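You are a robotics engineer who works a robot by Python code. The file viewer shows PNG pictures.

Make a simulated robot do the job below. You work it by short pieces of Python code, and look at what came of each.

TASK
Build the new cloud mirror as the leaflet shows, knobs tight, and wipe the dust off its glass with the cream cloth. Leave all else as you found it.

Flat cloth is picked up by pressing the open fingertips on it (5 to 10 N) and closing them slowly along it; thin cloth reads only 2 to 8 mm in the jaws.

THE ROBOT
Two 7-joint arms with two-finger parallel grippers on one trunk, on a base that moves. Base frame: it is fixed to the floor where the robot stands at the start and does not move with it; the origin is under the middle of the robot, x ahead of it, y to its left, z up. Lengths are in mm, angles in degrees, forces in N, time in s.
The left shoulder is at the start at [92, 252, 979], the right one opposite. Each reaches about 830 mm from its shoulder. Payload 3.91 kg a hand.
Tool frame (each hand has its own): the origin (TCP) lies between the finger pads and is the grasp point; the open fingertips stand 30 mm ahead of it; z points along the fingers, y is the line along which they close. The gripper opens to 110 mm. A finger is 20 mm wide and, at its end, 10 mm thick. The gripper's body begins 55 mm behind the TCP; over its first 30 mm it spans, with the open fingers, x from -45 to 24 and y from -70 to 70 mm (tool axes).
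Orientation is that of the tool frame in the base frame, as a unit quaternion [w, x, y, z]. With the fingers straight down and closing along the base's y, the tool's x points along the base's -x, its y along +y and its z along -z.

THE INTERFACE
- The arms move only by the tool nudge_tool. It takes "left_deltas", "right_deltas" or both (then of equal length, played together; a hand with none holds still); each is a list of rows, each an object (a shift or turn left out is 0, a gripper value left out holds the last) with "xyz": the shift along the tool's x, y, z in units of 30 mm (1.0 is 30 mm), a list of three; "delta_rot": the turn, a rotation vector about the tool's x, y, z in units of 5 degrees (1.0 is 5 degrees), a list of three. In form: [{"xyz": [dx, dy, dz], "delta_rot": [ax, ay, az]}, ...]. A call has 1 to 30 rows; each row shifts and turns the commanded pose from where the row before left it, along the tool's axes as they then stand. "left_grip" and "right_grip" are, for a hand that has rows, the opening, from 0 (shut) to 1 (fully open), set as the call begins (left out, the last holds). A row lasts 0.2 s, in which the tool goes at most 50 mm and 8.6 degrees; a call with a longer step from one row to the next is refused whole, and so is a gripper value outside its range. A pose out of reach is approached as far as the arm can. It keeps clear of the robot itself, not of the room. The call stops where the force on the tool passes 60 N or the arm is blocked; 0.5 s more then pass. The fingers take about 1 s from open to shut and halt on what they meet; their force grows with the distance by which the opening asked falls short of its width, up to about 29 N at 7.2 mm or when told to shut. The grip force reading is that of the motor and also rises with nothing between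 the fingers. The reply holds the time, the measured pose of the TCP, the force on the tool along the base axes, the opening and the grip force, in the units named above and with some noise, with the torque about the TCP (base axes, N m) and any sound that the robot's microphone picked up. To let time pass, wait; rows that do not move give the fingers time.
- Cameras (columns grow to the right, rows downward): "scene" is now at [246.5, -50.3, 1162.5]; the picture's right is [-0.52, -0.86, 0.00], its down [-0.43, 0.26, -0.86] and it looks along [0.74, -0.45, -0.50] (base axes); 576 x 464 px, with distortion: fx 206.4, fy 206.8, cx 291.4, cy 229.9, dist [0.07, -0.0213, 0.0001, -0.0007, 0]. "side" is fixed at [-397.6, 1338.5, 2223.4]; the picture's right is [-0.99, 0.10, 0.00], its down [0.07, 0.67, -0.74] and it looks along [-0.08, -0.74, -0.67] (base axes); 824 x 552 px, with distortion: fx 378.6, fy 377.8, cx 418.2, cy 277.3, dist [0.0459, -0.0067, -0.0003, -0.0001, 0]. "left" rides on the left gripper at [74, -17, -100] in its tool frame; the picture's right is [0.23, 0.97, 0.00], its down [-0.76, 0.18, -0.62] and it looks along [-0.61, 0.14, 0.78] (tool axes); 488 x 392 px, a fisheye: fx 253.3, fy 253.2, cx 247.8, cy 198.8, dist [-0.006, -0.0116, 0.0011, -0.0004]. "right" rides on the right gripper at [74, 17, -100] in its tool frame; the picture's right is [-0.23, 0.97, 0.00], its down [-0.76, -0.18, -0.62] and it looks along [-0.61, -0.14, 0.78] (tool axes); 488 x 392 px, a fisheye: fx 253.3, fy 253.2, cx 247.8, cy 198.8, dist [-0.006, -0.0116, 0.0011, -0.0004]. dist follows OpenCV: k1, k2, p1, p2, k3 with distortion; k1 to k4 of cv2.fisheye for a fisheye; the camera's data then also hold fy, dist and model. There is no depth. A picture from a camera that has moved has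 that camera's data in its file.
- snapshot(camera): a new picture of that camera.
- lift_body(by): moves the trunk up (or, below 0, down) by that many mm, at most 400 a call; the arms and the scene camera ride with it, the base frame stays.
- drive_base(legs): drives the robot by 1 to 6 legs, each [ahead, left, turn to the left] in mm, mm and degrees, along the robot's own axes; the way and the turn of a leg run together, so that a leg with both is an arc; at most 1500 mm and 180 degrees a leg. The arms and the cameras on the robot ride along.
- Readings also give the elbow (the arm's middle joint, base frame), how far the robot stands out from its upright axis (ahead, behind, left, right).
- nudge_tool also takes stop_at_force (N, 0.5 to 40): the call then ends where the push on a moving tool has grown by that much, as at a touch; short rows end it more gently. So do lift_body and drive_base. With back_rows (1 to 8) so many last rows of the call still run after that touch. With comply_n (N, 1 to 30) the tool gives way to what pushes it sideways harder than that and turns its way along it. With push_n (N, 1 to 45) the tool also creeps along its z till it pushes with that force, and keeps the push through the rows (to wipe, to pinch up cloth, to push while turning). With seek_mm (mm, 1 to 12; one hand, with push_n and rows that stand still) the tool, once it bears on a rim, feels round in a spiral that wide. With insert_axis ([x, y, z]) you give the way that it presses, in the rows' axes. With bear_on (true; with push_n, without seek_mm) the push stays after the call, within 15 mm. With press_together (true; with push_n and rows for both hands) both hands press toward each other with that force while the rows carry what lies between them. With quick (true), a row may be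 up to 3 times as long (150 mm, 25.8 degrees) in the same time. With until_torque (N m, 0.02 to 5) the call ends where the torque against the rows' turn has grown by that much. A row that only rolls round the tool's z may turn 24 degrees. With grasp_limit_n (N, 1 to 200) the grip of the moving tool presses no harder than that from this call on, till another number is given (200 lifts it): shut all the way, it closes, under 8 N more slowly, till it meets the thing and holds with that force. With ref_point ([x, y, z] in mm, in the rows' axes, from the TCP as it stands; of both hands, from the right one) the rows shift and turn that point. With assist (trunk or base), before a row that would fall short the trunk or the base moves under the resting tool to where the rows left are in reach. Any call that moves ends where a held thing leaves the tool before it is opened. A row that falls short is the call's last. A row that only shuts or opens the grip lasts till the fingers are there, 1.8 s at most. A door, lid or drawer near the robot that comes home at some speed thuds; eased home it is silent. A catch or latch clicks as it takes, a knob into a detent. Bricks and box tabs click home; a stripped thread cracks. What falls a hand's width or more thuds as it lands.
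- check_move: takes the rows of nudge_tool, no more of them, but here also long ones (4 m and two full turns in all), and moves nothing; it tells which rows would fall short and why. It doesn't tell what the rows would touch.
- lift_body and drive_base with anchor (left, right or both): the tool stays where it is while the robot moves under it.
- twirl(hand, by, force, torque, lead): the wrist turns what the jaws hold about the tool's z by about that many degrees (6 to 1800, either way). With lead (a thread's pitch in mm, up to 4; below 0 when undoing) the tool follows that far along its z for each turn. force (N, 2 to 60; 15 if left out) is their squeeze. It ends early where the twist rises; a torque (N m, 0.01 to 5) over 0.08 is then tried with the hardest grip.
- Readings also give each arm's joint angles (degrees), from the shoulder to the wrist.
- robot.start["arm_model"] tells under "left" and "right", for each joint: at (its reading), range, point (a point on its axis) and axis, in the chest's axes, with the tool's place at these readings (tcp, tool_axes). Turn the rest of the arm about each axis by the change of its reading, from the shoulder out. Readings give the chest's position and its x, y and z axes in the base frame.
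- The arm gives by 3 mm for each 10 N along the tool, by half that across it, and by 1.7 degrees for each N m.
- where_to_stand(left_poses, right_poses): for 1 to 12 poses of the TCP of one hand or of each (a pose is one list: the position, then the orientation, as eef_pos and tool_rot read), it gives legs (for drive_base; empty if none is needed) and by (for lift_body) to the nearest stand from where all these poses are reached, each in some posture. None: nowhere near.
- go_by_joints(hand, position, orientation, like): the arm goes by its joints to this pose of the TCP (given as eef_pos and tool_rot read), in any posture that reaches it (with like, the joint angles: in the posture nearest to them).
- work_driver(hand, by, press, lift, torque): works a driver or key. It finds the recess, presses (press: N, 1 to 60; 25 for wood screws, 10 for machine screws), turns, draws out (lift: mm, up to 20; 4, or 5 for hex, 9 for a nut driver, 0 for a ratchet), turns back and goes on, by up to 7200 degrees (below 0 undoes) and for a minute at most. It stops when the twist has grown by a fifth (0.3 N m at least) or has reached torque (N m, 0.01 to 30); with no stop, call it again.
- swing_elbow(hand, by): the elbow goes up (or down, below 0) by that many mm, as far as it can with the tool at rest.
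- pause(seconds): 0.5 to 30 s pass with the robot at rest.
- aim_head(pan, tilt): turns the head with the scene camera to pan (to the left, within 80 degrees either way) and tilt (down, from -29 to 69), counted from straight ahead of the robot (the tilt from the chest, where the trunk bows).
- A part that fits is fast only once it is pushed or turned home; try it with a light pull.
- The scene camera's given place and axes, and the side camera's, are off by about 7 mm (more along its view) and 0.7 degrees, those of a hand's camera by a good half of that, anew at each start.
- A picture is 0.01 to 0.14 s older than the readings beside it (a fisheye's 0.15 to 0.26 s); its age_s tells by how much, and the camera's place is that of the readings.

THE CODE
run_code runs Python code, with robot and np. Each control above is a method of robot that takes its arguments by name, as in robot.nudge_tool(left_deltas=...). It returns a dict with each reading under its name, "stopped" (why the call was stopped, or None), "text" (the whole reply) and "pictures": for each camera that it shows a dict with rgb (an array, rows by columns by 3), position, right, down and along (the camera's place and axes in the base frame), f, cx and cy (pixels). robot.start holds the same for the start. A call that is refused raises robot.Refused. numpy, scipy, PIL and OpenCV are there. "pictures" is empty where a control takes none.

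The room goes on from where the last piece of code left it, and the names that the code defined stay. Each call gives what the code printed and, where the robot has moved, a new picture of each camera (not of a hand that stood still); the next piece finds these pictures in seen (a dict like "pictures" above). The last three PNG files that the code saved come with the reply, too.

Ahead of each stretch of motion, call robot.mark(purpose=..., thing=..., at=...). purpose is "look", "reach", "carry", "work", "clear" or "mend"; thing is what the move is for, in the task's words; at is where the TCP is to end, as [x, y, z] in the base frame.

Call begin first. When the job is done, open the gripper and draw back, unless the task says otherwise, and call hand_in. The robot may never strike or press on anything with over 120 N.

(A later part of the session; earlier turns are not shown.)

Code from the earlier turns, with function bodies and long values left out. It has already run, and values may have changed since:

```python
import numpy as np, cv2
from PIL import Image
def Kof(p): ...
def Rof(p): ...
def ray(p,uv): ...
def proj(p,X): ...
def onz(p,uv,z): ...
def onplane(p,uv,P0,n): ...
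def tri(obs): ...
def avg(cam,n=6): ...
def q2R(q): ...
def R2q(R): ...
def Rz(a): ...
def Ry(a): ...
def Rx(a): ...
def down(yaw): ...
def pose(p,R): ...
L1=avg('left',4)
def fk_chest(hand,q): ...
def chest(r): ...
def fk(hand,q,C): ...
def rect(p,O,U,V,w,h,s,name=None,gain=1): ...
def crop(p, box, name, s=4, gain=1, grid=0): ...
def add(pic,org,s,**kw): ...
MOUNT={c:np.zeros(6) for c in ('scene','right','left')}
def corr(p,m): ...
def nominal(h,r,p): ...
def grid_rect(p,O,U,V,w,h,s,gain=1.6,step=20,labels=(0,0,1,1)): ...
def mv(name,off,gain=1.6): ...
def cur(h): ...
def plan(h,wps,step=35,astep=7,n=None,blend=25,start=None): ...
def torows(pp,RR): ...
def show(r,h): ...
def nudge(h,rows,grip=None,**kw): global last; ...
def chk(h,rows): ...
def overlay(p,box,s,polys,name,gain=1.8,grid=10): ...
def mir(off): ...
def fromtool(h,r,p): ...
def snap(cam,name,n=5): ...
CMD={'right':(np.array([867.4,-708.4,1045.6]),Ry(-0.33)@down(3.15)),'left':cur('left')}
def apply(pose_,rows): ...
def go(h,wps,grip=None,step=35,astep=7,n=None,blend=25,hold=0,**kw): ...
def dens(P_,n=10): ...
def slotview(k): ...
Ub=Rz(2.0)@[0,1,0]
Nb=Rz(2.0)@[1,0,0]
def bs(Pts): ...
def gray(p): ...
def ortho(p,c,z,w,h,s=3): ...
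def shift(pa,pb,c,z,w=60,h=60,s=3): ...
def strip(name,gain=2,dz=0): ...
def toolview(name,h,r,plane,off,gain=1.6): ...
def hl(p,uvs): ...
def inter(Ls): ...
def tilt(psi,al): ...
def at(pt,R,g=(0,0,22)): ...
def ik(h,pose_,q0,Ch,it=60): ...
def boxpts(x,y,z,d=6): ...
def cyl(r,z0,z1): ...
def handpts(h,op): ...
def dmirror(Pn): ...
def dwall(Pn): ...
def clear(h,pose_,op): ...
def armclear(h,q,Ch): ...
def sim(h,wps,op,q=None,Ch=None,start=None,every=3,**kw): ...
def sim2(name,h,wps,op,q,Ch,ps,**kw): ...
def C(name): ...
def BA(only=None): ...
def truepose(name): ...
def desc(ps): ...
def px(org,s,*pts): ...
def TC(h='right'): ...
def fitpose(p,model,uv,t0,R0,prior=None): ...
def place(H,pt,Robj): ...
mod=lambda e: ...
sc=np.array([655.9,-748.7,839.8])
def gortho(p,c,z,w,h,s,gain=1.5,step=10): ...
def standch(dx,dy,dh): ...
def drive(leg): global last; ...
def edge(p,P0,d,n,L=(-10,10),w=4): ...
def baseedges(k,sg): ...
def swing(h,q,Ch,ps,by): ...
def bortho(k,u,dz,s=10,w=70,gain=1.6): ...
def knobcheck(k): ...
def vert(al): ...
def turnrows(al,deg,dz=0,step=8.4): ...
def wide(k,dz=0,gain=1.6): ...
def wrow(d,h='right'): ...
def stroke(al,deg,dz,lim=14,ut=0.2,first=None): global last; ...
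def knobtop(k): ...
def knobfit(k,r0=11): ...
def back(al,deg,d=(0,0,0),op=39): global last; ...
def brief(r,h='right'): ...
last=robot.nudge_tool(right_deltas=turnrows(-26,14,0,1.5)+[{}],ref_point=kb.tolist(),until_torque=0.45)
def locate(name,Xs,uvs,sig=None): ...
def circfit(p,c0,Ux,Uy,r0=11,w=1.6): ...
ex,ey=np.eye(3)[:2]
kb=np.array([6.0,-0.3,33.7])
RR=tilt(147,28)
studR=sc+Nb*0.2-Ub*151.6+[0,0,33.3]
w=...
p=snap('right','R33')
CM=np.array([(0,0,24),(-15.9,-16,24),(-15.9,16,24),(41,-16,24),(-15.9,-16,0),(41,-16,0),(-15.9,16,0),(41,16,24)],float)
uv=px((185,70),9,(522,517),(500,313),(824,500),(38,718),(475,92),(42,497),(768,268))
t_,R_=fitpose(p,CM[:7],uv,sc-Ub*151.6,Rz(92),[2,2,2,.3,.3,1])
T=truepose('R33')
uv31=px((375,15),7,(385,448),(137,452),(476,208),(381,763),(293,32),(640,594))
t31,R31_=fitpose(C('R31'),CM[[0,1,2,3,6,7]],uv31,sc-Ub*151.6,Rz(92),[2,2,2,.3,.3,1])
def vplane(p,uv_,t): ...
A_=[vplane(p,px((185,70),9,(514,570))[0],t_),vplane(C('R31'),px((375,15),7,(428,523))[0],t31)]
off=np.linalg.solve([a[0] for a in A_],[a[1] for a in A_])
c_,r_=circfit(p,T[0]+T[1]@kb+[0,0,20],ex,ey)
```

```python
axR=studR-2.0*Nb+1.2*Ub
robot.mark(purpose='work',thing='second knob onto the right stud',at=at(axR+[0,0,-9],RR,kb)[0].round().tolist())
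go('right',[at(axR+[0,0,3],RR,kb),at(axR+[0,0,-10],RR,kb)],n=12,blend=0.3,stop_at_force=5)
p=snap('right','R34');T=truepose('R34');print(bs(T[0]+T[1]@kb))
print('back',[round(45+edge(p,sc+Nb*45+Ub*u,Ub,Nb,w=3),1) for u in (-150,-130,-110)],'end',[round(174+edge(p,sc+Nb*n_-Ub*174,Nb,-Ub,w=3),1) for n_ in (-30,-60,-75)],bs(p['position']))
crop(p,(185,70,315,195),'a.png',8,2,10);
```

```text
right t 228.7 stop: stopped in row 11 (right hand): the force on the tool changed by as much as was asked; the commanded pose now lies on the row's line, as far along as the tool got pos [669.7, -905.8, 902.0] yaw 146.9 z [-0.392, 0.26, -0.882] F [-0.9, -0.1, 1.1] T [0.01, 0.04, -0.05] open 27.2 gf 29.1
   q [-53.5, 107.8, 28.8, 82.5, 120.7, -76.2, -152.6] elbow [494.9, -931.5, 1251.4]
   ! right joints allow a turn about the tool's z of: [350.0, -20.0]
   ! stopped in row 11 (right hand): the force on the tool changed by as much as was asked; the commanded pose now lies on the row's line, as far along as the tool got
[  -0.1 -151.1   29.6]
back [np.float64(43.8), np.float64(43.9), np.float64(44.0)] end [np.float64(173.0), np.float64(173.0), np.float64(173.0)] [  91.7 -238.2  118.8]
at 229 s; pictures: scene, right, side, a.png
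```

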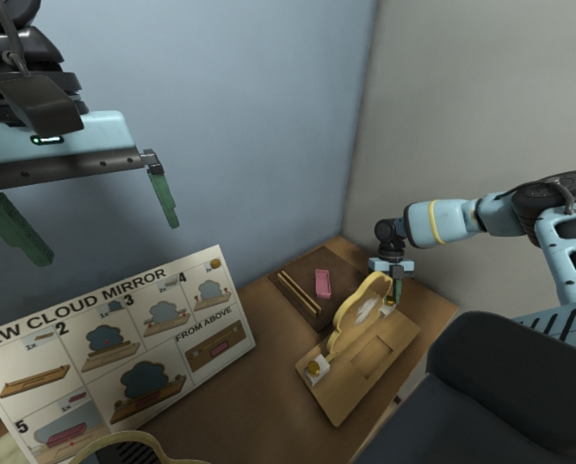

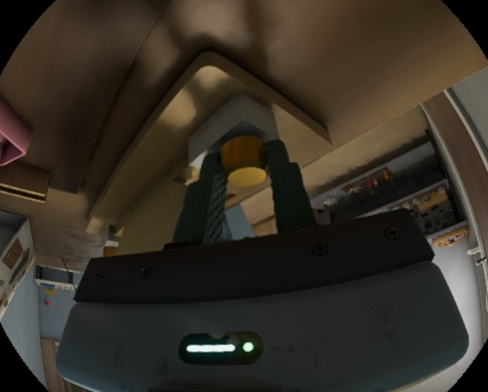

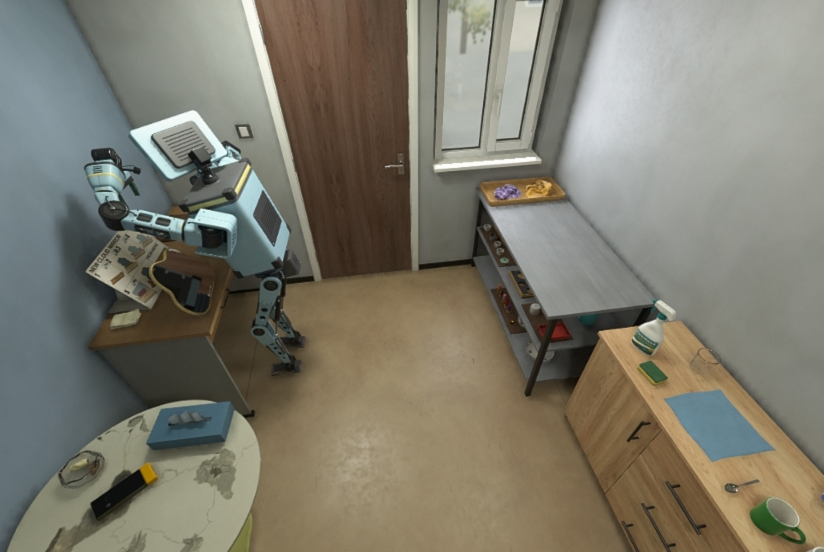

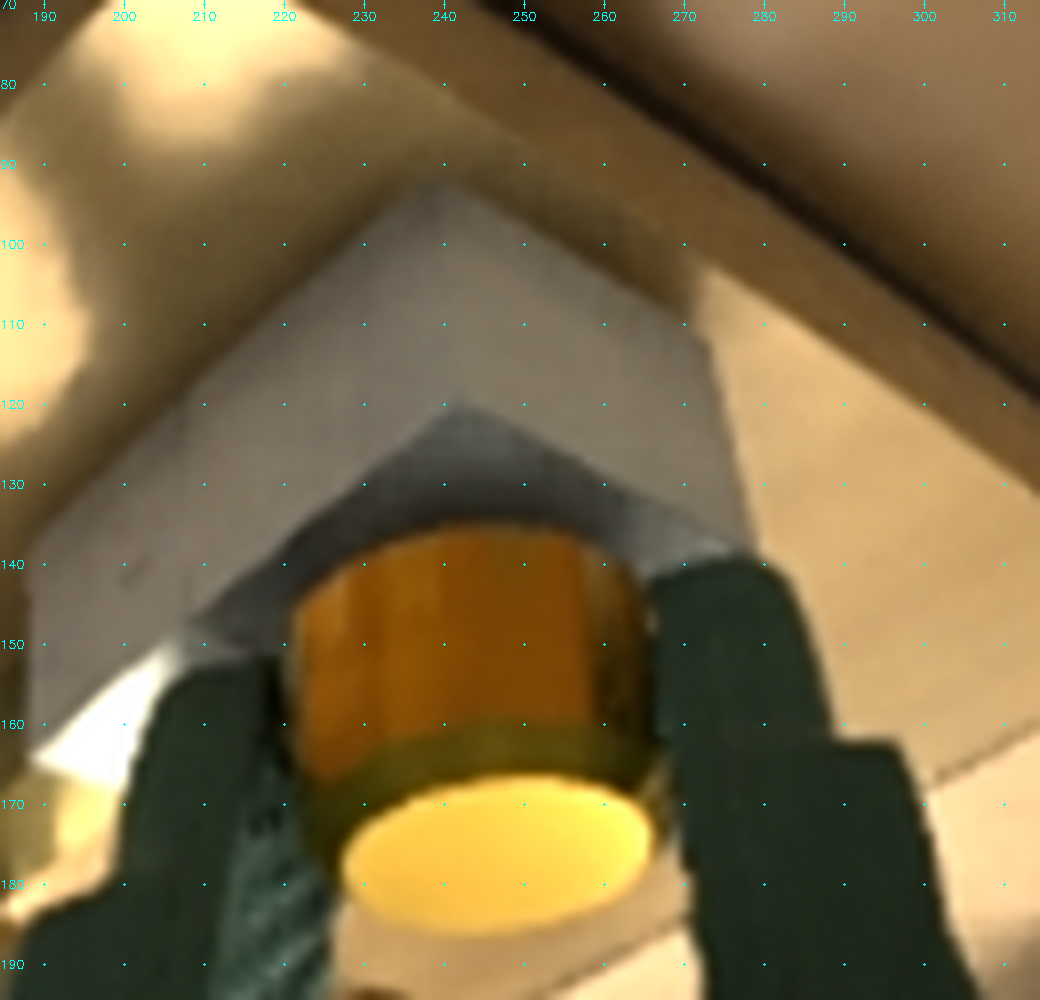

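```python
rows=turnrows(28,112)
print(robot.check_move(right_deltas=rows,ref_point=kb.tolist())['text'])
last=robot.nudge_tool(right_deltas=rows+[{}],ref_point=kb.tolist(),push_n=4,insert_axis=vert(28).tolist(),until_torque=0.3); brief(last)
last=robot.nudge_tool(right_deltas=[wrow([0,0,1.3]),wrow([0,0,1.3]),{},{}]); brief(last)
p=snap('right','R35');crop(p,(185,70,315,195),'a.png',8,2,10);
```

```text
every row is in reach
t 231.9 yaw 35.0 k [   1.  -150.7   30.8] F [0.9, -1.8, 3.4] T [-0.13, -0.08, 0.02] op 27.2 29.2 [] arm (118, 94)
t 232.8 yaw 34.8 k [   1.  -150.7   30.9] F [4.8, -2.9, -3.0] T [-0.02, 0.0, -0.05] op 27.2 28.6 [] arm (119, 94)
at 233 s; pictures: scene, right, side, a.png
```

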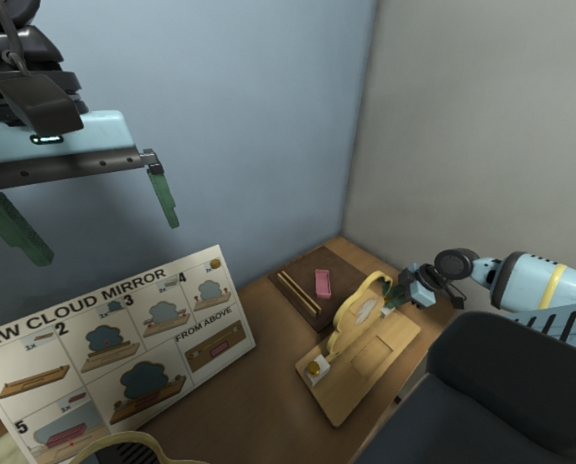

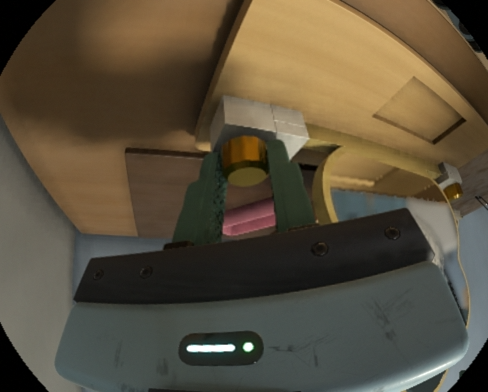

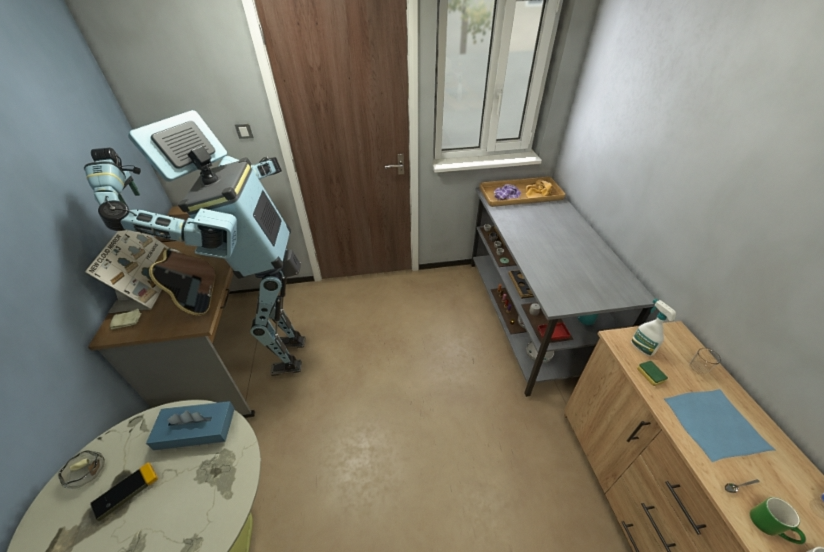

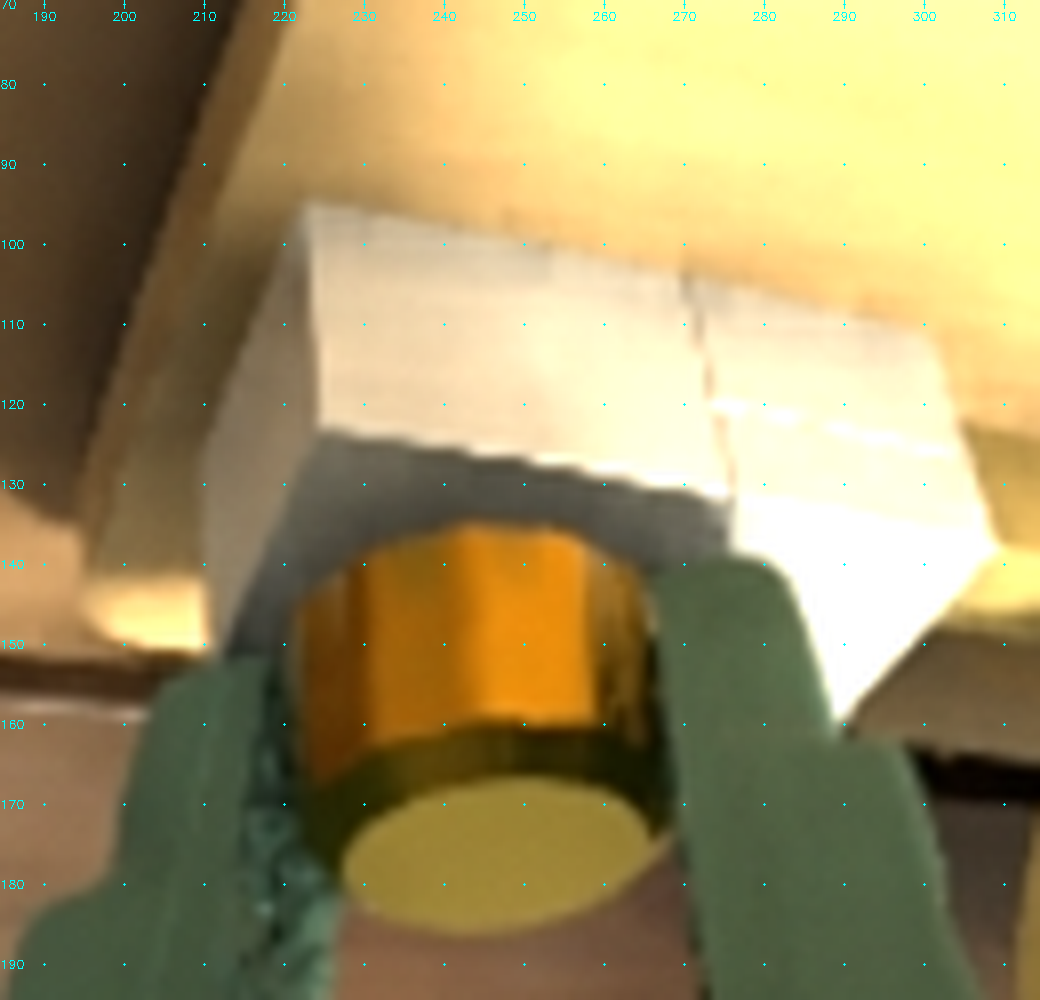

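```python
def kpos(): p_,R=cur('right'); return bs(p_+R@kb)
robot.mark(purpose='work',thing='right knob',at=last['right_eef_pos'])
ns=1; d=np.array([0,0,-1.5]); s=None
def cycle():
    global ns,d,s
    back(28,112,d=d); k=kpos(); tgt=np.array([-0.4,-151.1,max(29.6-0.42*ns,24.8)]); e=tgt-k
    d=0.5*(e[0]*Nb+e[1]*Ub+np.array([0,0,e[2]]))+[0,0,-0.2 if tgt[2]>25 else 0.2]
    s=stroke(28,112,0.42,lim=200,ut=0.22); ns+=1
while not s and ns<5: cycle()
p=snap('right','R36');crop(p,(185,70,315,195),'a.png',8,2,10);print(last['right_joint angles'],last['right_elbow'])
```

```text
t 237.2 yaw 147.3 k [   0.2 -150.1   28.4] F [-0.2, -0.8, 0.4] T [0.03, 0.0, 0.01] op 39.1 0.1 [] arm (78, 85)
t 237.8 yaw 147.4 k [  -0.4 -150.5   27. ] F [0.1, 1.5, -0.9] T [0.05, 0.03, -0.01] op 26.7 29.0 [] arm (78, 85)
t 241.0 yaw 34.9 k [   1.1 -152.    27.3] F [3.1, 0.3, 0.0] T [-0.03, 0.02, 0.03] op 26.7 29.2 [] arm (117, 94)
t 244.7 yaw 147.1 k [  -0.8 -151.    27.1] F [0.2, 0.1, 0.0] T [0.02, 0.0, 0.01] op 39.2 0.1 [] arm (78, 86)
t 245.3 yaw 146.9 k [  -1.2 -151.3   27. ] F [0.1, -1.3, 0.5] T [-0.04, -0.01, 0.05] op 26.9 28.7 [] arm (79, 86)
t 248.6 yaw 34.8 k [   1.4 -151.9   27.7] F [4.5, 1.4, -0.6] T [0.03, -0.04, -0.01] op 26.9 28.7 [] arm (117, 94)
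t 252.7 yaw 147.2 k [  -0.  -149.4   28.2] F [0.2, 0.0, -0.2] T [-0.01, 0.02, 0.03] op 39.1 0.0 [] arm (78, 86)
t 253.2 yaw 147.2 k [  -0.3 -149.8   28.1] F [0.3, -1.8, 0.0] T [-0.05, 0.02, 0.05] op 26.8 29.4 [] arm (78, 85)
t 256.5 yaw 34.7 k [   1.6 -152.1   28.1] F [5.0, -1.2, -0.2] T [0.03, 0.18, -0.02] op 26.8 29.4 [] arm (116, 96)
t 261.0 yaw 147.3 k [  -0.8 -151.2   27.4] F [0.2, -1.1, 0.4] T [-0.02, -0.01, 0.0] op 38.7 0.1 [] arm (80, 86)
t 261.6 yaw 147.4 k [  -0.8 -151.3   27.3] F [0.8, 1.4, 0.6] T [0.08, -0.01, 0.0] op 27.0 29.4 [] arm (80, 86)
t 264.8 yaw 35.2 k [   0.1 -151.9   26.6] F [0.8, -0.3, -0.3] T [-0.01, -0.02, -0.03] op 27.1 29.0 [] arm (115, 95)
[-38.2, 60.5, 40.3, 108.2, 87.1, -59.7, -43.5] [279.6, -920.9, 1124.1]
at 265 s; pictures: scene, side, a.png
```

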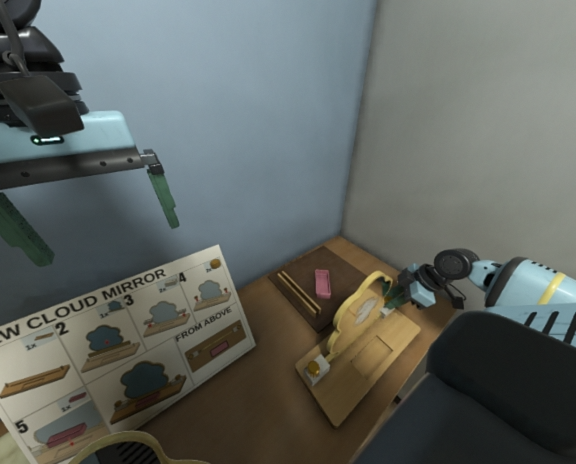

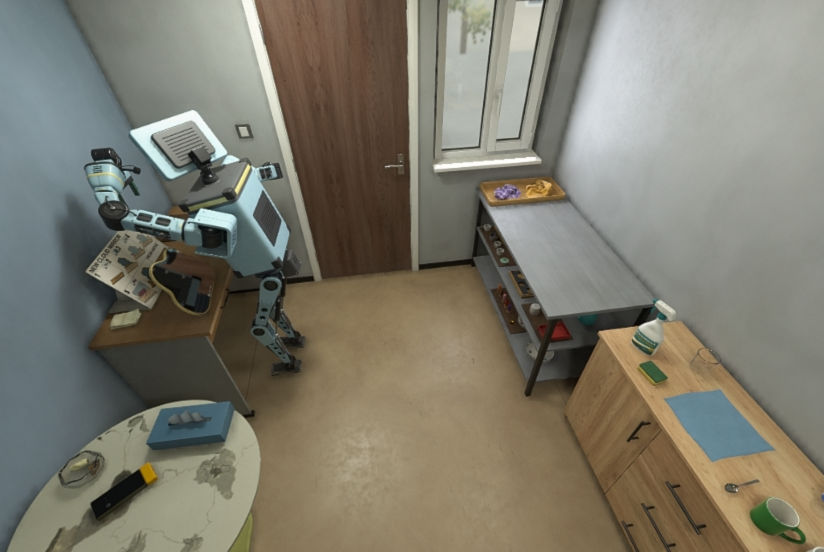

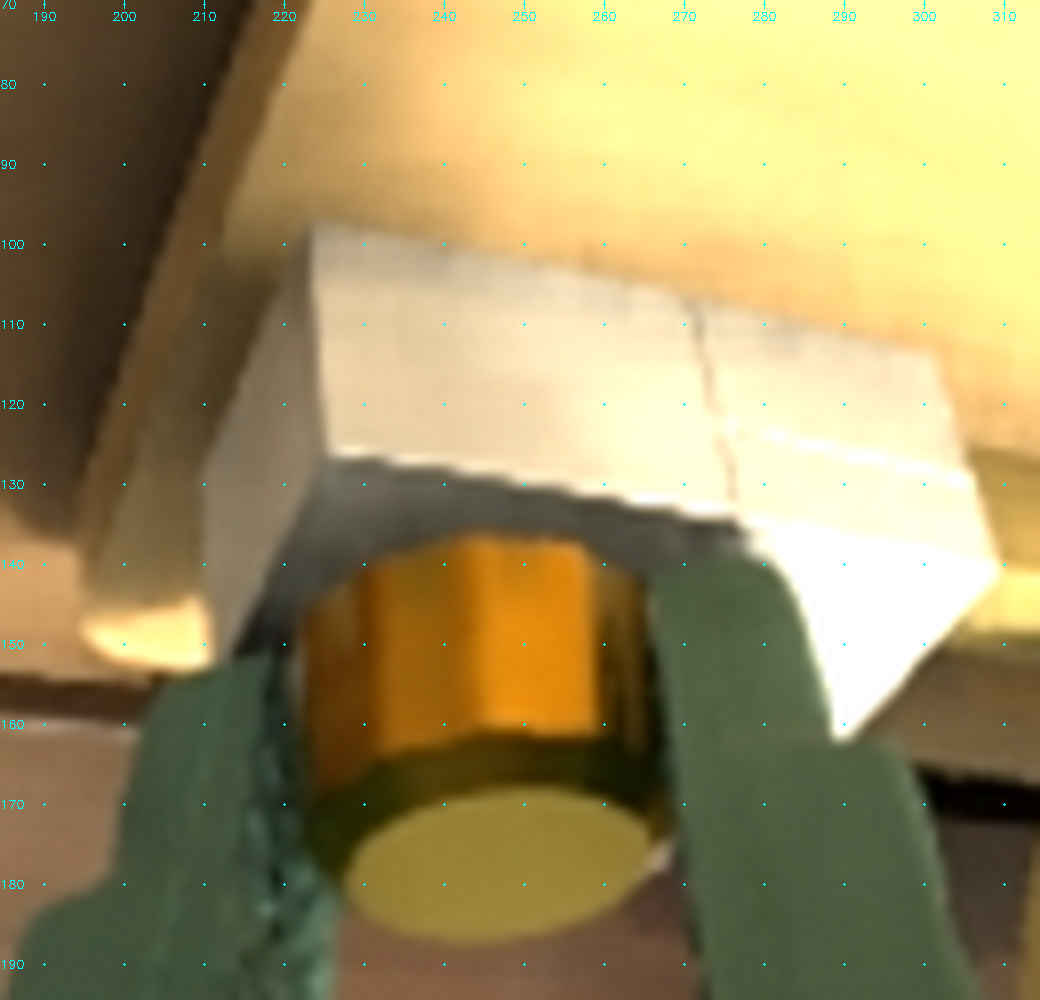

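```python
def cycle():
    global ns,d,s
    back(28,112,d=d); k=kpos(); tgt=np.array([-0.6,-151.1,max(29.2-0.31*ns,25.3)]); e=tgt-k
    d=0.5*(e[0]*Nb+e[1]*Ub+np.array([0,0,e[2]]))
    snap('right','K%d'%ns,2)
    s=stroke(28,112,0.31,lim=200,ut=0.25); ns+=1
while not s and ns<16: cycle()
print(ns)
p=snap('right','R37');crop(p,(185,70,315,195),'a.png',8,2,10);print(last['right_joint angles'],last['right_elbow'])
```

```text
t 268.6 yaw 147.1 k [  -1.9 -150.2   27.4] F [-0.7, 0.1, 0.0] T [0.01, 0.01, -0.01] op 38.7 0.0 [] arm (79, 85)
t 269.1 yaw 147.1 k [  -1.8 -151.2   26.9] F [0.9, 2.5, -0.6] T [0.02, -0.01, -0.01] op 26.9 28.5 [] arm (79, 85)
t 272.3 yaw 34.9 k [  -0.3 -153.3   26.7] F [-2.1, 3.4, -0.8] T [-0.17, 0.06, 0.06] op 26.9 29.0 [] arm (117, 95)
t 276.0 yaw 146.9 k [   0.4 -151.    28.1] F [0.0, 0.4, 0.0] T [0.01, 0.0, -0.01] op 39.0 0.2 [] arm (79, 86)
t 276.6 yaw 147.0 k [   0.6 -152.2   28.9] F [-1.4, -3.3, 0.0] T [-0.04, 0.03, 0.01] op 26.7 29.7 [] arm (79, 85)
t 280.1 yaw 34.8 k [  -3.5 -153.1   28.7] F [-3.9, -1.9, 0.0] T [-0.15, 0.03, 0.04] op 26.7 29.4 [] arm (118, 95)
t 284.3 yaw 147.4 k [   0.3 -151.9   26.6] F [-0.9, 0.6, 0.5] T [0.01, -0.02, -0.04] op 39.2 0.0 [] arm (56, 86)
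t 284.8 yaw 147.4 k [  -0.6 -152.6   27.2] F [-1.0, -2.1, 0.1] T [-0.06, 0.06, 0.02] op 26.6 28.9 [] arm (56, 86)
t 288.2 yaw 34.8 k [  -2.1 -153.7   26. ] F [-3.2, -2.9, -0.6] T [-0.16, 0.09, 0.01] op 26.7 29.4 [] arm (122, 88)
t 292.3 yaw 147.4 k [  -1.2 -154.2   28.8] F [-0.1, 0.2, 0.0] T [-0.01, 0.01, 0.01] op 38.8 0.1 [] arm (65, 82)
t 292.8 yaw 146.9 k [  -1.2 -154.1   28.7] F [-0.3, 1.4, -0.4] T [0.0, 0.02, 0.0] op 26.9 28.7 [] arm (65, 82)
t 296.2 yaw 34.8 k [  -2.1 -153.    28.8] F [-3.7, -3.3, 0.8] T [-0.16, 0.09, 0.0] op 27.2 28.6 [] arm (123, 88)
t 300.3 yaw 147.0 k [  -0.2 -150.4   27.8] F [-0.3, 0.0, 1.0] T [0.04, -0.02, 0.0] op 39.4 0.1 [] arm (63, 84)
t 300.8 yaw 146.8 k [  -1.5 -151.3   27.6] F [-2.0, -2.9, 0.4] T [-0.02, 0.01, 0.04] op 27.1 29.1 [] arm (63, 83)
t 304.1 yaw 34.7 k [  -1.6 -153.1   26.7] F [-6.0, -5.0, 1.9] T [-0.06, 0.02, -0.05] op 27.1 28.9 [] arm (121, 88)
t 308.5 yaw 147.2 k [   1.2 -149.8   26.3] F [-0.4, -0.3, 1.2] T [0.0, -0.03, -0.01] op 38.6 0.0 [] arm (62, 85)
t 309.1 yaw 147.2 k [  -0.9 -152.7   26.8] F [-2.5, -3.2, -0.3] T [-0.01, 0.0, 0.06] op 27.1 29.4 [] arm (62, 84)
t 312.3 yaw 34.9 k [  -1.1 -152.3   26.4] F [-3.6, -4.6, 0.6] T [-0.06, 0.06, -0.04] op 27.1 29.2 [] arm (121, 89)
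t 316.8 yaw 147.3 k [  -1.9 -151.5   27. ] F [0.7, -0.7, 0.5] T [0.01, 0.02, 0.02] op 39.0 0.2 [] arm (63, 84)
t 317.4 yaw 147.2 k [  -1.  -151.8   27.3] F [-1.4, -0.9, 1.0] T [-0.01, 0.02, -0.01] op 26.5 28.7 [] arm (63, 84)
t 320.6 yaw 34.5 k [  -1.  -152.3   26.6] F [1.0, -3.1, -0.5] T [-0.04, 0.04, -0.04] op 26.5 28.6 [] arm (122, 88)
t 324.2 yaw 146.8 k [   0.1 -150.6   26.9] F [0.2, -0.2, 0.7] T [0.02, 0.03, 0.06] op 38.4 0.0 [] arm (62, 84)
t 324.8 yaw 146.9 k [  -0.3 -152.8   25.8] F [-1.7, -2.6, -0.7] T [-0.07, 0.04, -0.03] op 27.2 29.2 [] arm (62, 84)
t 328.3 yaw 37.9 k [  -0.9 -153.    25.8] F [-0.7, -0.4, -0.1] T [0.15, 0.05, -0.16] op 27.3 29.2 ['stopped in row 14 (right hand): the torque grew by the amount asked; the commanded pose is now the measured one'] arm (122, 84)
13
[19.7, 106.2, -56.6, 106.3, 143.3, -20.7, -76.3] [387.5, -947.1, 1305.2]
at 328 s; pictures: scene, side, a.png
```

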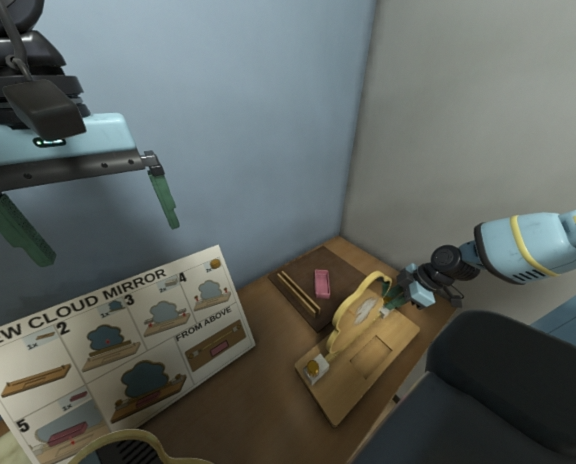

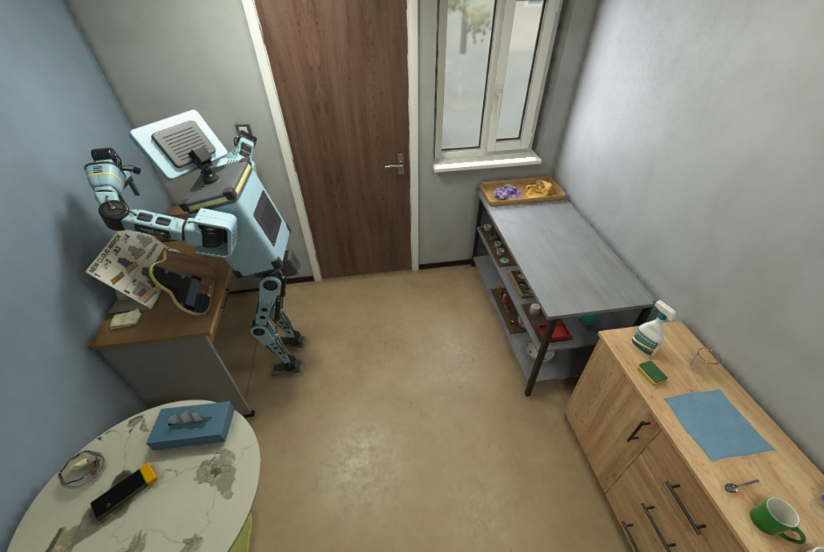

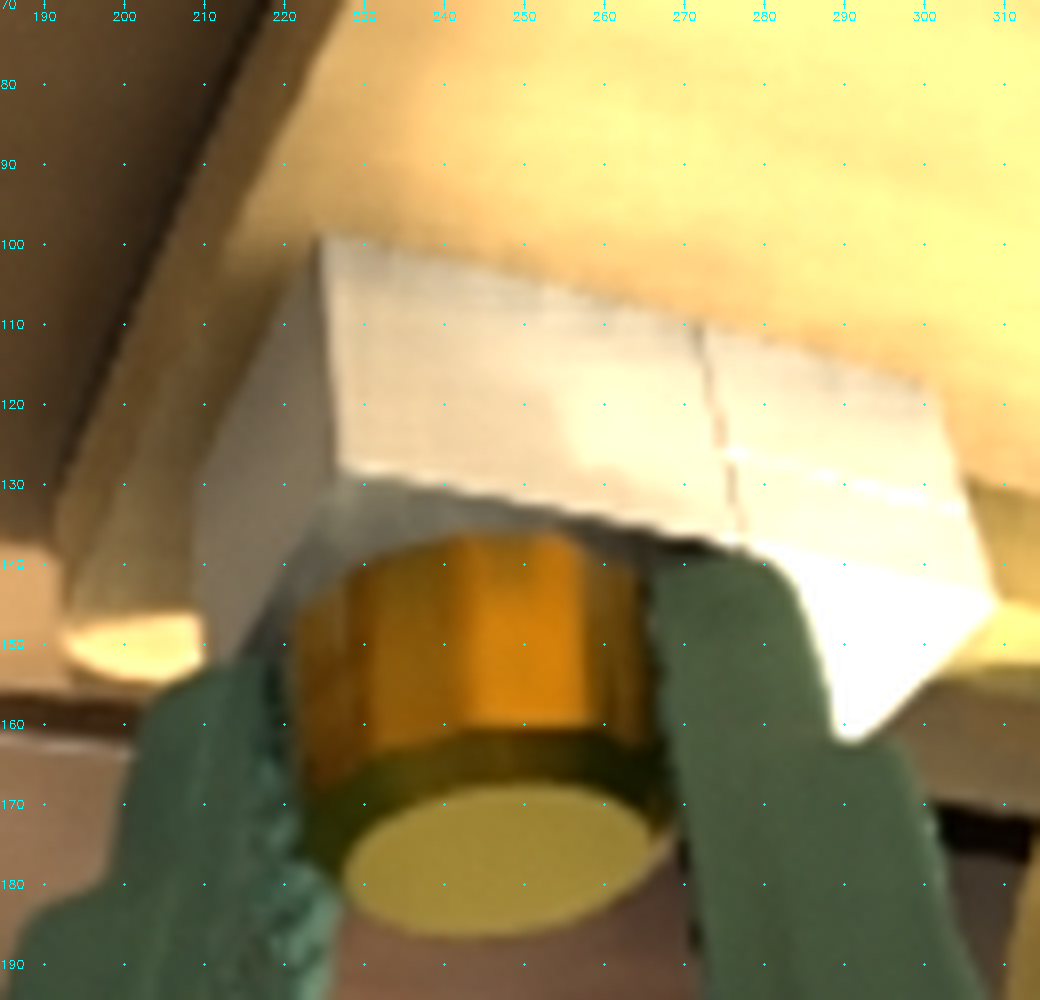

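```python
back(28,60,d=d)
last=robot.nudge_tool(right_deltas=[{}],right_grip=0); brief(last); snap('right','T0',3)
for i in range(2):
    last=robot.nudge_tool(right_deltas=turnrows(28,9,0,1.5),ref_point=kb.tolist(),until_torque=0.55); brief(last); snap('right','T%d'%(i+1),3)
    if last['stopped'] or last['right_torque'][2]>0.5: break
Image.fromarray(np.hstack([crop(C('T%d'%j),(205,110,285,195),None,7,2.5,10) for j in range(i+2)])).save('a.png')
```

```text
t 330.7 yaw 98.4 k [  -1.6 -152.6   24.5] F [-0.4, -0.6, -0.1] T [0.0, -0.02, -0.01] op 39.3 0.1 [] arm (103, 48)
t 331.3 yaw 98.5 k [  -1.1 -152.6   24.6] F [1.3, 0.4, 0.0] T [0.0, -0.28, -0.06] op 26.4 28.8 [] arm (103, 48)
t 333.6 yaw 90.3 k [  -0.9 -151.    25.2] F [1.8, 0.2, 0.8] T [-0.02, -0.05, 0.44] op 27.1 29.2 [] arm (107, 49)
t 335.0 yaw 81.6 k [  -0.9 -151.4   25.5] F [1.2, 1.9, 1.3] T [0.05, -0.1, 0.38] op 27.3 29.4 [] arm (111, 51)
at 335 s; pictures: scene, right, side, a.png
```

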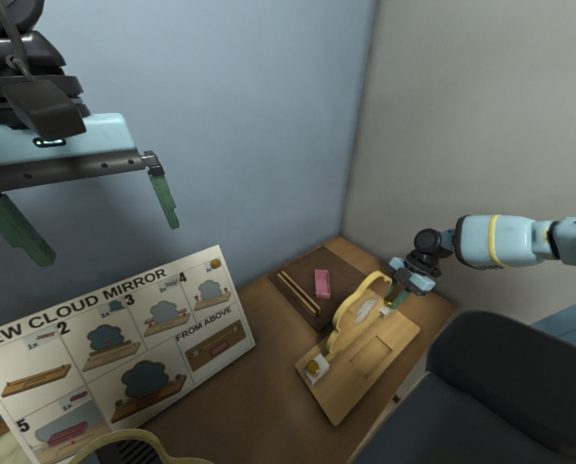

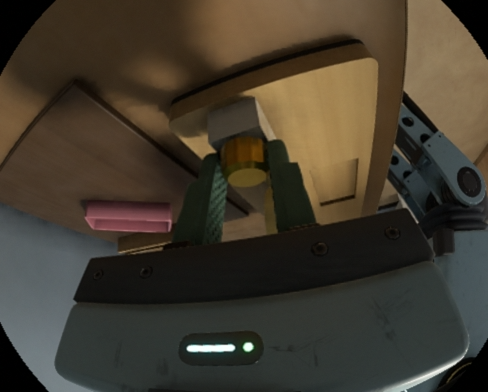

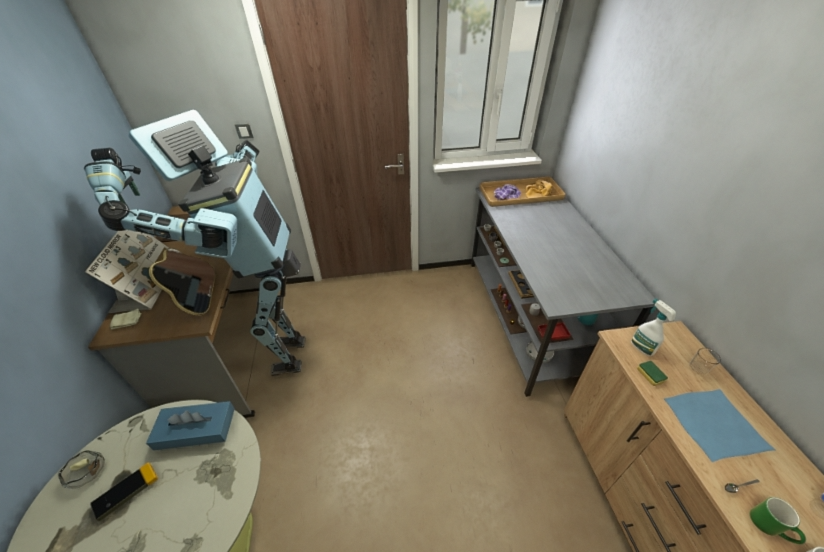

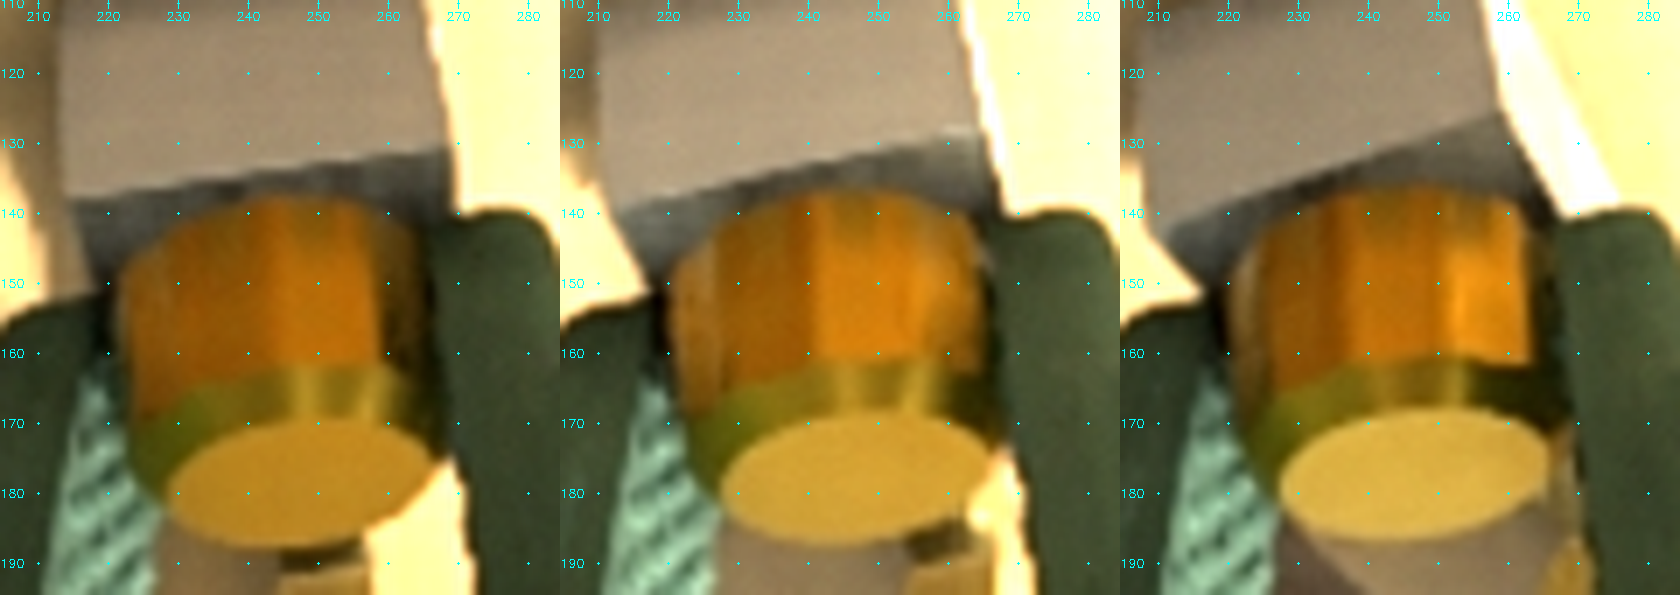

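```python
CMD['right']=cur('right'); print(last['right_joint angles'],last['chest position'])
gD=np.array([833.2,-821.8,866]); RDp=down(141.3); pD=sc-Nb*79.3+[0,0,35]
w=[(CMD['right'][0]+[0,-12,38],None),((770,-910,940),tilt(100,14)),(gD+[0,-5,65],RDp),(gD+[0,0,35],RDp)]
q,ps=sim('right',w+[(gD,RDp)],40,every=2); print(chk('right',plan('right',w+[(gD,RDp)],start=CMD['right'])))
w2=[(gD+[0,-10,85],RDp),((760,-950,955),down(100)),((600,-950,955),down(92)),((555,-880,945),down(92)),(pD+[-15,0,45],down(92)),(pD,down(92))]
q,ps=sim('right',w2,4,q,chest(last),ps,every=2)
```

```text
[26.0, 94.5, -48.5, 90.6, 129.2, -56.5, -104.8] [358.5, -368.8, 1239.1]
1 [ 666. -920.  930.]  [28, 97, -46, 90, 130, -61, -104] elb [ 395. -954. 1257.] {'body': (46, 35, 966), 'cam': (151, 34, 961), 'fing': (40, 142, 899)} arm (132, 44)
3 [ 723. -915.  938.]  [35, 82, -33, 85, 104, -79, -97] elb [ 425. -948. 1186.] {'body': (39, 60, 979), 'cam': (146, 44, 986), 'fing': (50, 155, 906)} arm (109, 63)
5 [ 774. -904.  939.]  [48, 69, -34, 80, 86, -91, -101] elb [ 474. -926. 1139.] {'body': (46, 94, 985), 'cam': (159, 60, 1002), 'fing': (85, 165, 907)} arm (82, 92)
7 [ 793. -879.  937.]  [52, 65, -37, 82, 79, -93, -108] elb [ 494. -916. 1128.] {'body': (52, 133, 983), 'cam': (163, 90, 1007), 'fing': (97, 185, 904)} arm (62, 118)
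9 [ 812. -855.  934.]  [55, 62, -40, 84, 74, -94, -115] elb [ 512. -905. 1120.] {'body': (65, 140, 983), 'cam': (174, 126, 1012), 'fing': (113, 178, 902)} arm (44, 128)
11 [ 830. -831.  928.]  [58, 58, -43, 85, 68, -93, -123] elb [ 528. -893. 1112.] {'body': (84, 129, 980), 'cam': (190, 123, 1015), 'fing': (133, 164, 897)} arm (23, 138)
13 [ 833. -822.  879.]  [55, 55, -45, 82, 65, -88, -125] elb [ 531. -882. 1093.] {'body': (88, 127, 931), 'cam': (191, 117, 966), 'fing': (137, 161, 848)} arm (-5, 149)
14 [ 833. -822.  866.]  [54, 55, -46, 80, 64, -86, -125] elb [ 532. -879. 1088.] {'body': (88, 127, 919), 'cam': (191, 117, 954), 'fing': (137, 161, 836)} arm (-13, 152)
every row is in reach
1 [ 833. -825.  897.]  [56, 56, -45, 83, 66, -90, -125] elb [ 531. -886. 1100.] {'body': (88, 127, 949), 'cam': (192, 118, 984), 'fing': (149, 173, 866)} arm (5, 145)
3 [ 829. -838.  948.]  [59, 60, -42, 86, 69, -95, -123] elb [ 526. -898. 1120.] {'body': (83, 131, 1001), 'cam': (193, 125, 1036), 'fing': (144, 178, 918)} arm (36, 134)
5 [ 807. -875.  952.]  [55, 65, -39, 87, 71, -94, -114] elb [ 501. -914. 1132.] {'body': (63, 149, 1005), 'cam': (175, 116, 1040), 'fing': (122, 201, 922)} arm (59, 119)
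7 [ 783. -912.  954.]  [51, 71, -37, 87, 75, -91, -105] elb [ 475. -928. 1147.] {'body': (57, 135, 1006), 'cam': (171, 77, 1041), 'fing': (110, 168, 923)} arm (81, 106)
9 [ 756. -946.  955.]  [45, 77, -35, 87, 79, -87, -95] elb [ 448. -941. 1169.] {'body': (62, 103, 1007), 'cam': (174, 48, 1042), 'fing': (108, 139, 924)} arm (103, 90)
11 [ 695. -950.  955.]  [32, 93, -37, 98, 90, -71, -90] elb [ 402. -954. 1242.] {'body': (55, 103, 1008), 'cam': (163, 49, 1043), 'fing': (85, 140, 925)} arm (117, 85)
13 [ 629. -950.  955.]  [29, 109, -49, 108, 99, -54, -88] elb [ 376. -943. 1321.] {'body': (50, 107, 1008), 'cam': (161, 55, 1043), 'fing': (81, 145, 925)} arm (141, 93)
15 [ 580. -919.  951.]  [29, 116, -57, 120, 96, -44, -81] elb [ 362. -931. 1358.] {'body': (19, 140, 1003), 'cam': (147, 88, 1038), 'fing': (75, 178, 920)} arm (145, 111)
17 [ 556. -861.  941.]  [26, 117, -57, 132, 83, -41, -64] elb [ 366. -928. 1365.] {'body': (26, 199, 994), 'cam': (118, 147, 1029), 'fing': (79, 237, 911)} arm (129, 113)
19 [ 559. -797.  929.]  [24, 109, -52, 140, 70, -50, -46] elb [ 381. -943. 1324.] {'body': (21, 263, 981), 'cam': (92, 211, 1016), 'fing': (74, 301, 898)} arm (96, 98)
21 [ 567. -753.  903.]  [22, 96, -48, 141, 62, -61, -37] elb [ 397. -954. 1253.] {'body': (12, 307, 956), 'cam': (82, 255, 991), 'fing': (65, 345, 873)} arm (64, 86)
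23 [ 577. -751.  875.]  [21, 91, -48, 137, 58, -63, -37] elb [ 401. -954. 1218.] {'body': (2, 308, 927), 'cam': (72, 256, 962), 'fing': (55, 346, 844)} arm (46, 86)
at 335 s; pictures: scene, side
```

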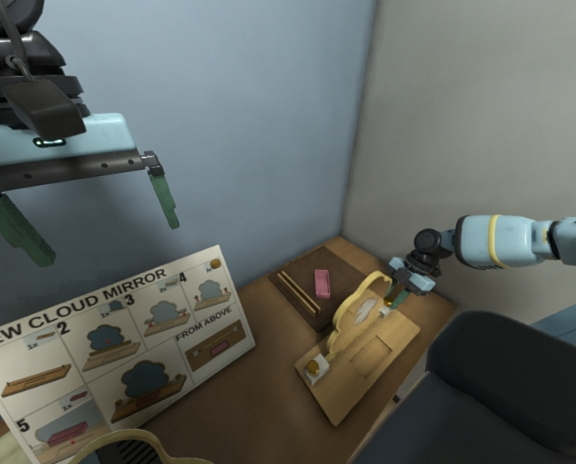

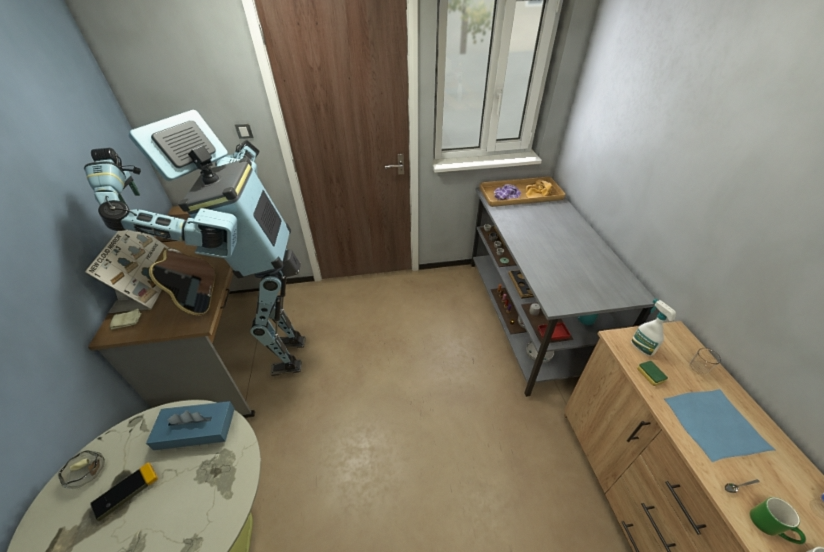

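```python
Ch=chest(last)
for by in (50,80):
    q,ps=sim2('a','right',w[:1],40,np.array(last['right_joint angles']),Ch,CMD['right'])
    q=swing('right',q,Ch,ps,by); print('  ',q.round(),fk('right',q,Ch)[2][3])
    q,ps=sim2('b','right',w[1:]+[(gD,RDp)],26,q,Ch,ps)
    q,ps=sim('right',w2,4,q,Ch,ps,every=4)
```

```text
a 2  body [ 42  32 952] cam [150  32 947] fing [ 38 139 885] arm [126  42] [27, 99, -48, 91, 132, -60, -105] [ 391. -953. 1269.]
   [  -5.  110.  -29.   91.  153.  -51. -119.] [ 435.3 -939.2 1318.1]
b 14  body [ 39  37 919] cam [147  34 954] fing [ 42 144 836] arm [61 48] [-58, 139, 17, 80, 128, -38, -131] [ 630. -834. 1288.]
3 [ 829. -838.  948.]  [-44, 135, 13, 86, 128, -45, -131] elb [ 596. -851. 1341.] {'body': (83, 131, 1001), 'cam': (193, 125, 1036), 'fing': (144, 178, 918)} arm (105, 177)
7 [ 783. -912.  954.]  [-35, 128, 2, 87, 130, -45, -115] elb [ 555. -881. 1349.] {'body': (57, 135, 1006), 'cam': (171, 77, 1041), 'fing': (110, 168, 923)} arm (117, 126)
11 [ 695. -950.  955.]  [-17, 124, -20, 98, 127, -39, -103] elb [ 492. -903. 1373.] {'body': (55, 103, 1007), 'cam': (163, 49, 1042), 'fing': (85, 140, 925)} arm (130, 97)
15 [ 580. -919.  951.]  [-4, 131, -45, 120, 122, -21, -96] elb [ 460. -885. 1423.] {'body': (19, 140, 1003), 'cam': (147, 88, 1038), 'fing': (75, 178, 920)} arm (138, 131)
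19 [ 559. -797.  929.] ERR [-28, 147, -33, 140, 164, 10, -120] elb [ 578. -815. 1419.] {'body': (21, 263, 981), 'cam': (92, 211, 1016), 'fing': (74, 301, 898)} arm (74, 213)
23 [ 577. -751.  875.] ERR [-45, 147, -19, 137, 164, 19, -110] elb [ 628. -810. 1352.] {'body': (2, 308, 927), 'cam': (72, 256, 962), 'fing': (55, 346, 844)} arm (21, 216)
a 2  body [ 42  32 952] cam [150  32 947] fing [ 38 139 885] arm [126  42] [27, 99, -48, 91, 132, -60, -105] [ 391. -953. 1269.]
   [ -12.  114.  -29.   91.  162.  -49. -125.] [ 455.5 -930.5 1333.3]
b 14  body [ 39  37 919] cam [147  34 954] fing [ 42 144 836] arm [65 50] [-57, 143, 11, 80, 138, -34, -137] [ 641. -817. 1297.]
3 [ 829. -838.  948.]  [-42, 140, 6, 86, 137, -41, -136] elb [ 609. -831. 1354.] {'body': (83, 131, 1001), 'cam': (193, 125, 1036), 'fing': (144, 178, 918)} arm (108, 175)
7 [ 783. -912.  954.]  [-36, 134, -5, 87, 142, -40, -122] elb [ 573. -860. 1363.] {'body': (57, 135, 1006), 'cam': (171, 77, 1041), 'fing': (110, 168, 923)} arm (118, 130)
11 [ 695. -950.  955.]  [-21, 131, -24, 98, 141, -33, -113] elb [ 521. -880. 1390.] {'body': (55, 103, 1007), 'cam': (163, 49, 1042), 'fing': (85, 140, 925)} arm (129, 101)
15 [ 580. -919.  951.]  [-10, 136, -44, 120, 138, -16, -110] elb [ 488. -868. 1431.] {'body': (19, 140, 1003), 'cam': (147, 88, 1038), 'fing': (75, 178, 920)} arm (135, 134)
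19 [ 559. -797.  929.] ERR [-28, 147, -33, 140, 164, 10, -120] elb [ 578. -815. 1419.] {'body': (21, 263, 981), 'cam': (92, 211, 1016), 'fing': (74, 301, 898)} arm (74, 213)
23 [ 577. -751.  875.] ERR [-45, 147, -19, 137, 164, 19, -110] elb [ 628. -810. 1352.] {'body': (2, 308, 927), 'cam': (72, 256, 962), 'fing': (55, 346, 844)} arm (21, 216)
at 335 s; pictures: none, as the robot has not moved
```

```python
snap('left','L38');D3=avg('side',6)
a=crop(C('S19'),(0,370,110,464),None,7,2.2,10);b=crop(C('S24'),(20,365,130,459),None,7,2.2,10)
c_=crop(C('L24'),(300,85,410,179),None,7,2.2,10);d_=crop(D3,(95,290,150,337),None,14,1.5,10)
Image.fromarray(np.vstack([np.hstack([a,b]),np.hstack([c_,d_])])).save('a.png')
Image.fromarray(np.vstack([np.hstack([gortho(C(k),(880,-50),828,240,240,2.2,2,20) for k in ('S19','S24','L24')]),np.hstack([gortho(k,(880,-50),828,240,240,2.2,1.6,20) for k in (C('L38'),corr(L1,MOUNT['left']),D3)])])).save('b.png')
crop(C('L24'),(100,0,488,240),'c.png',4,2,20);
```

```text
at 335 s; pictures: a.png, b.png, c.png
```

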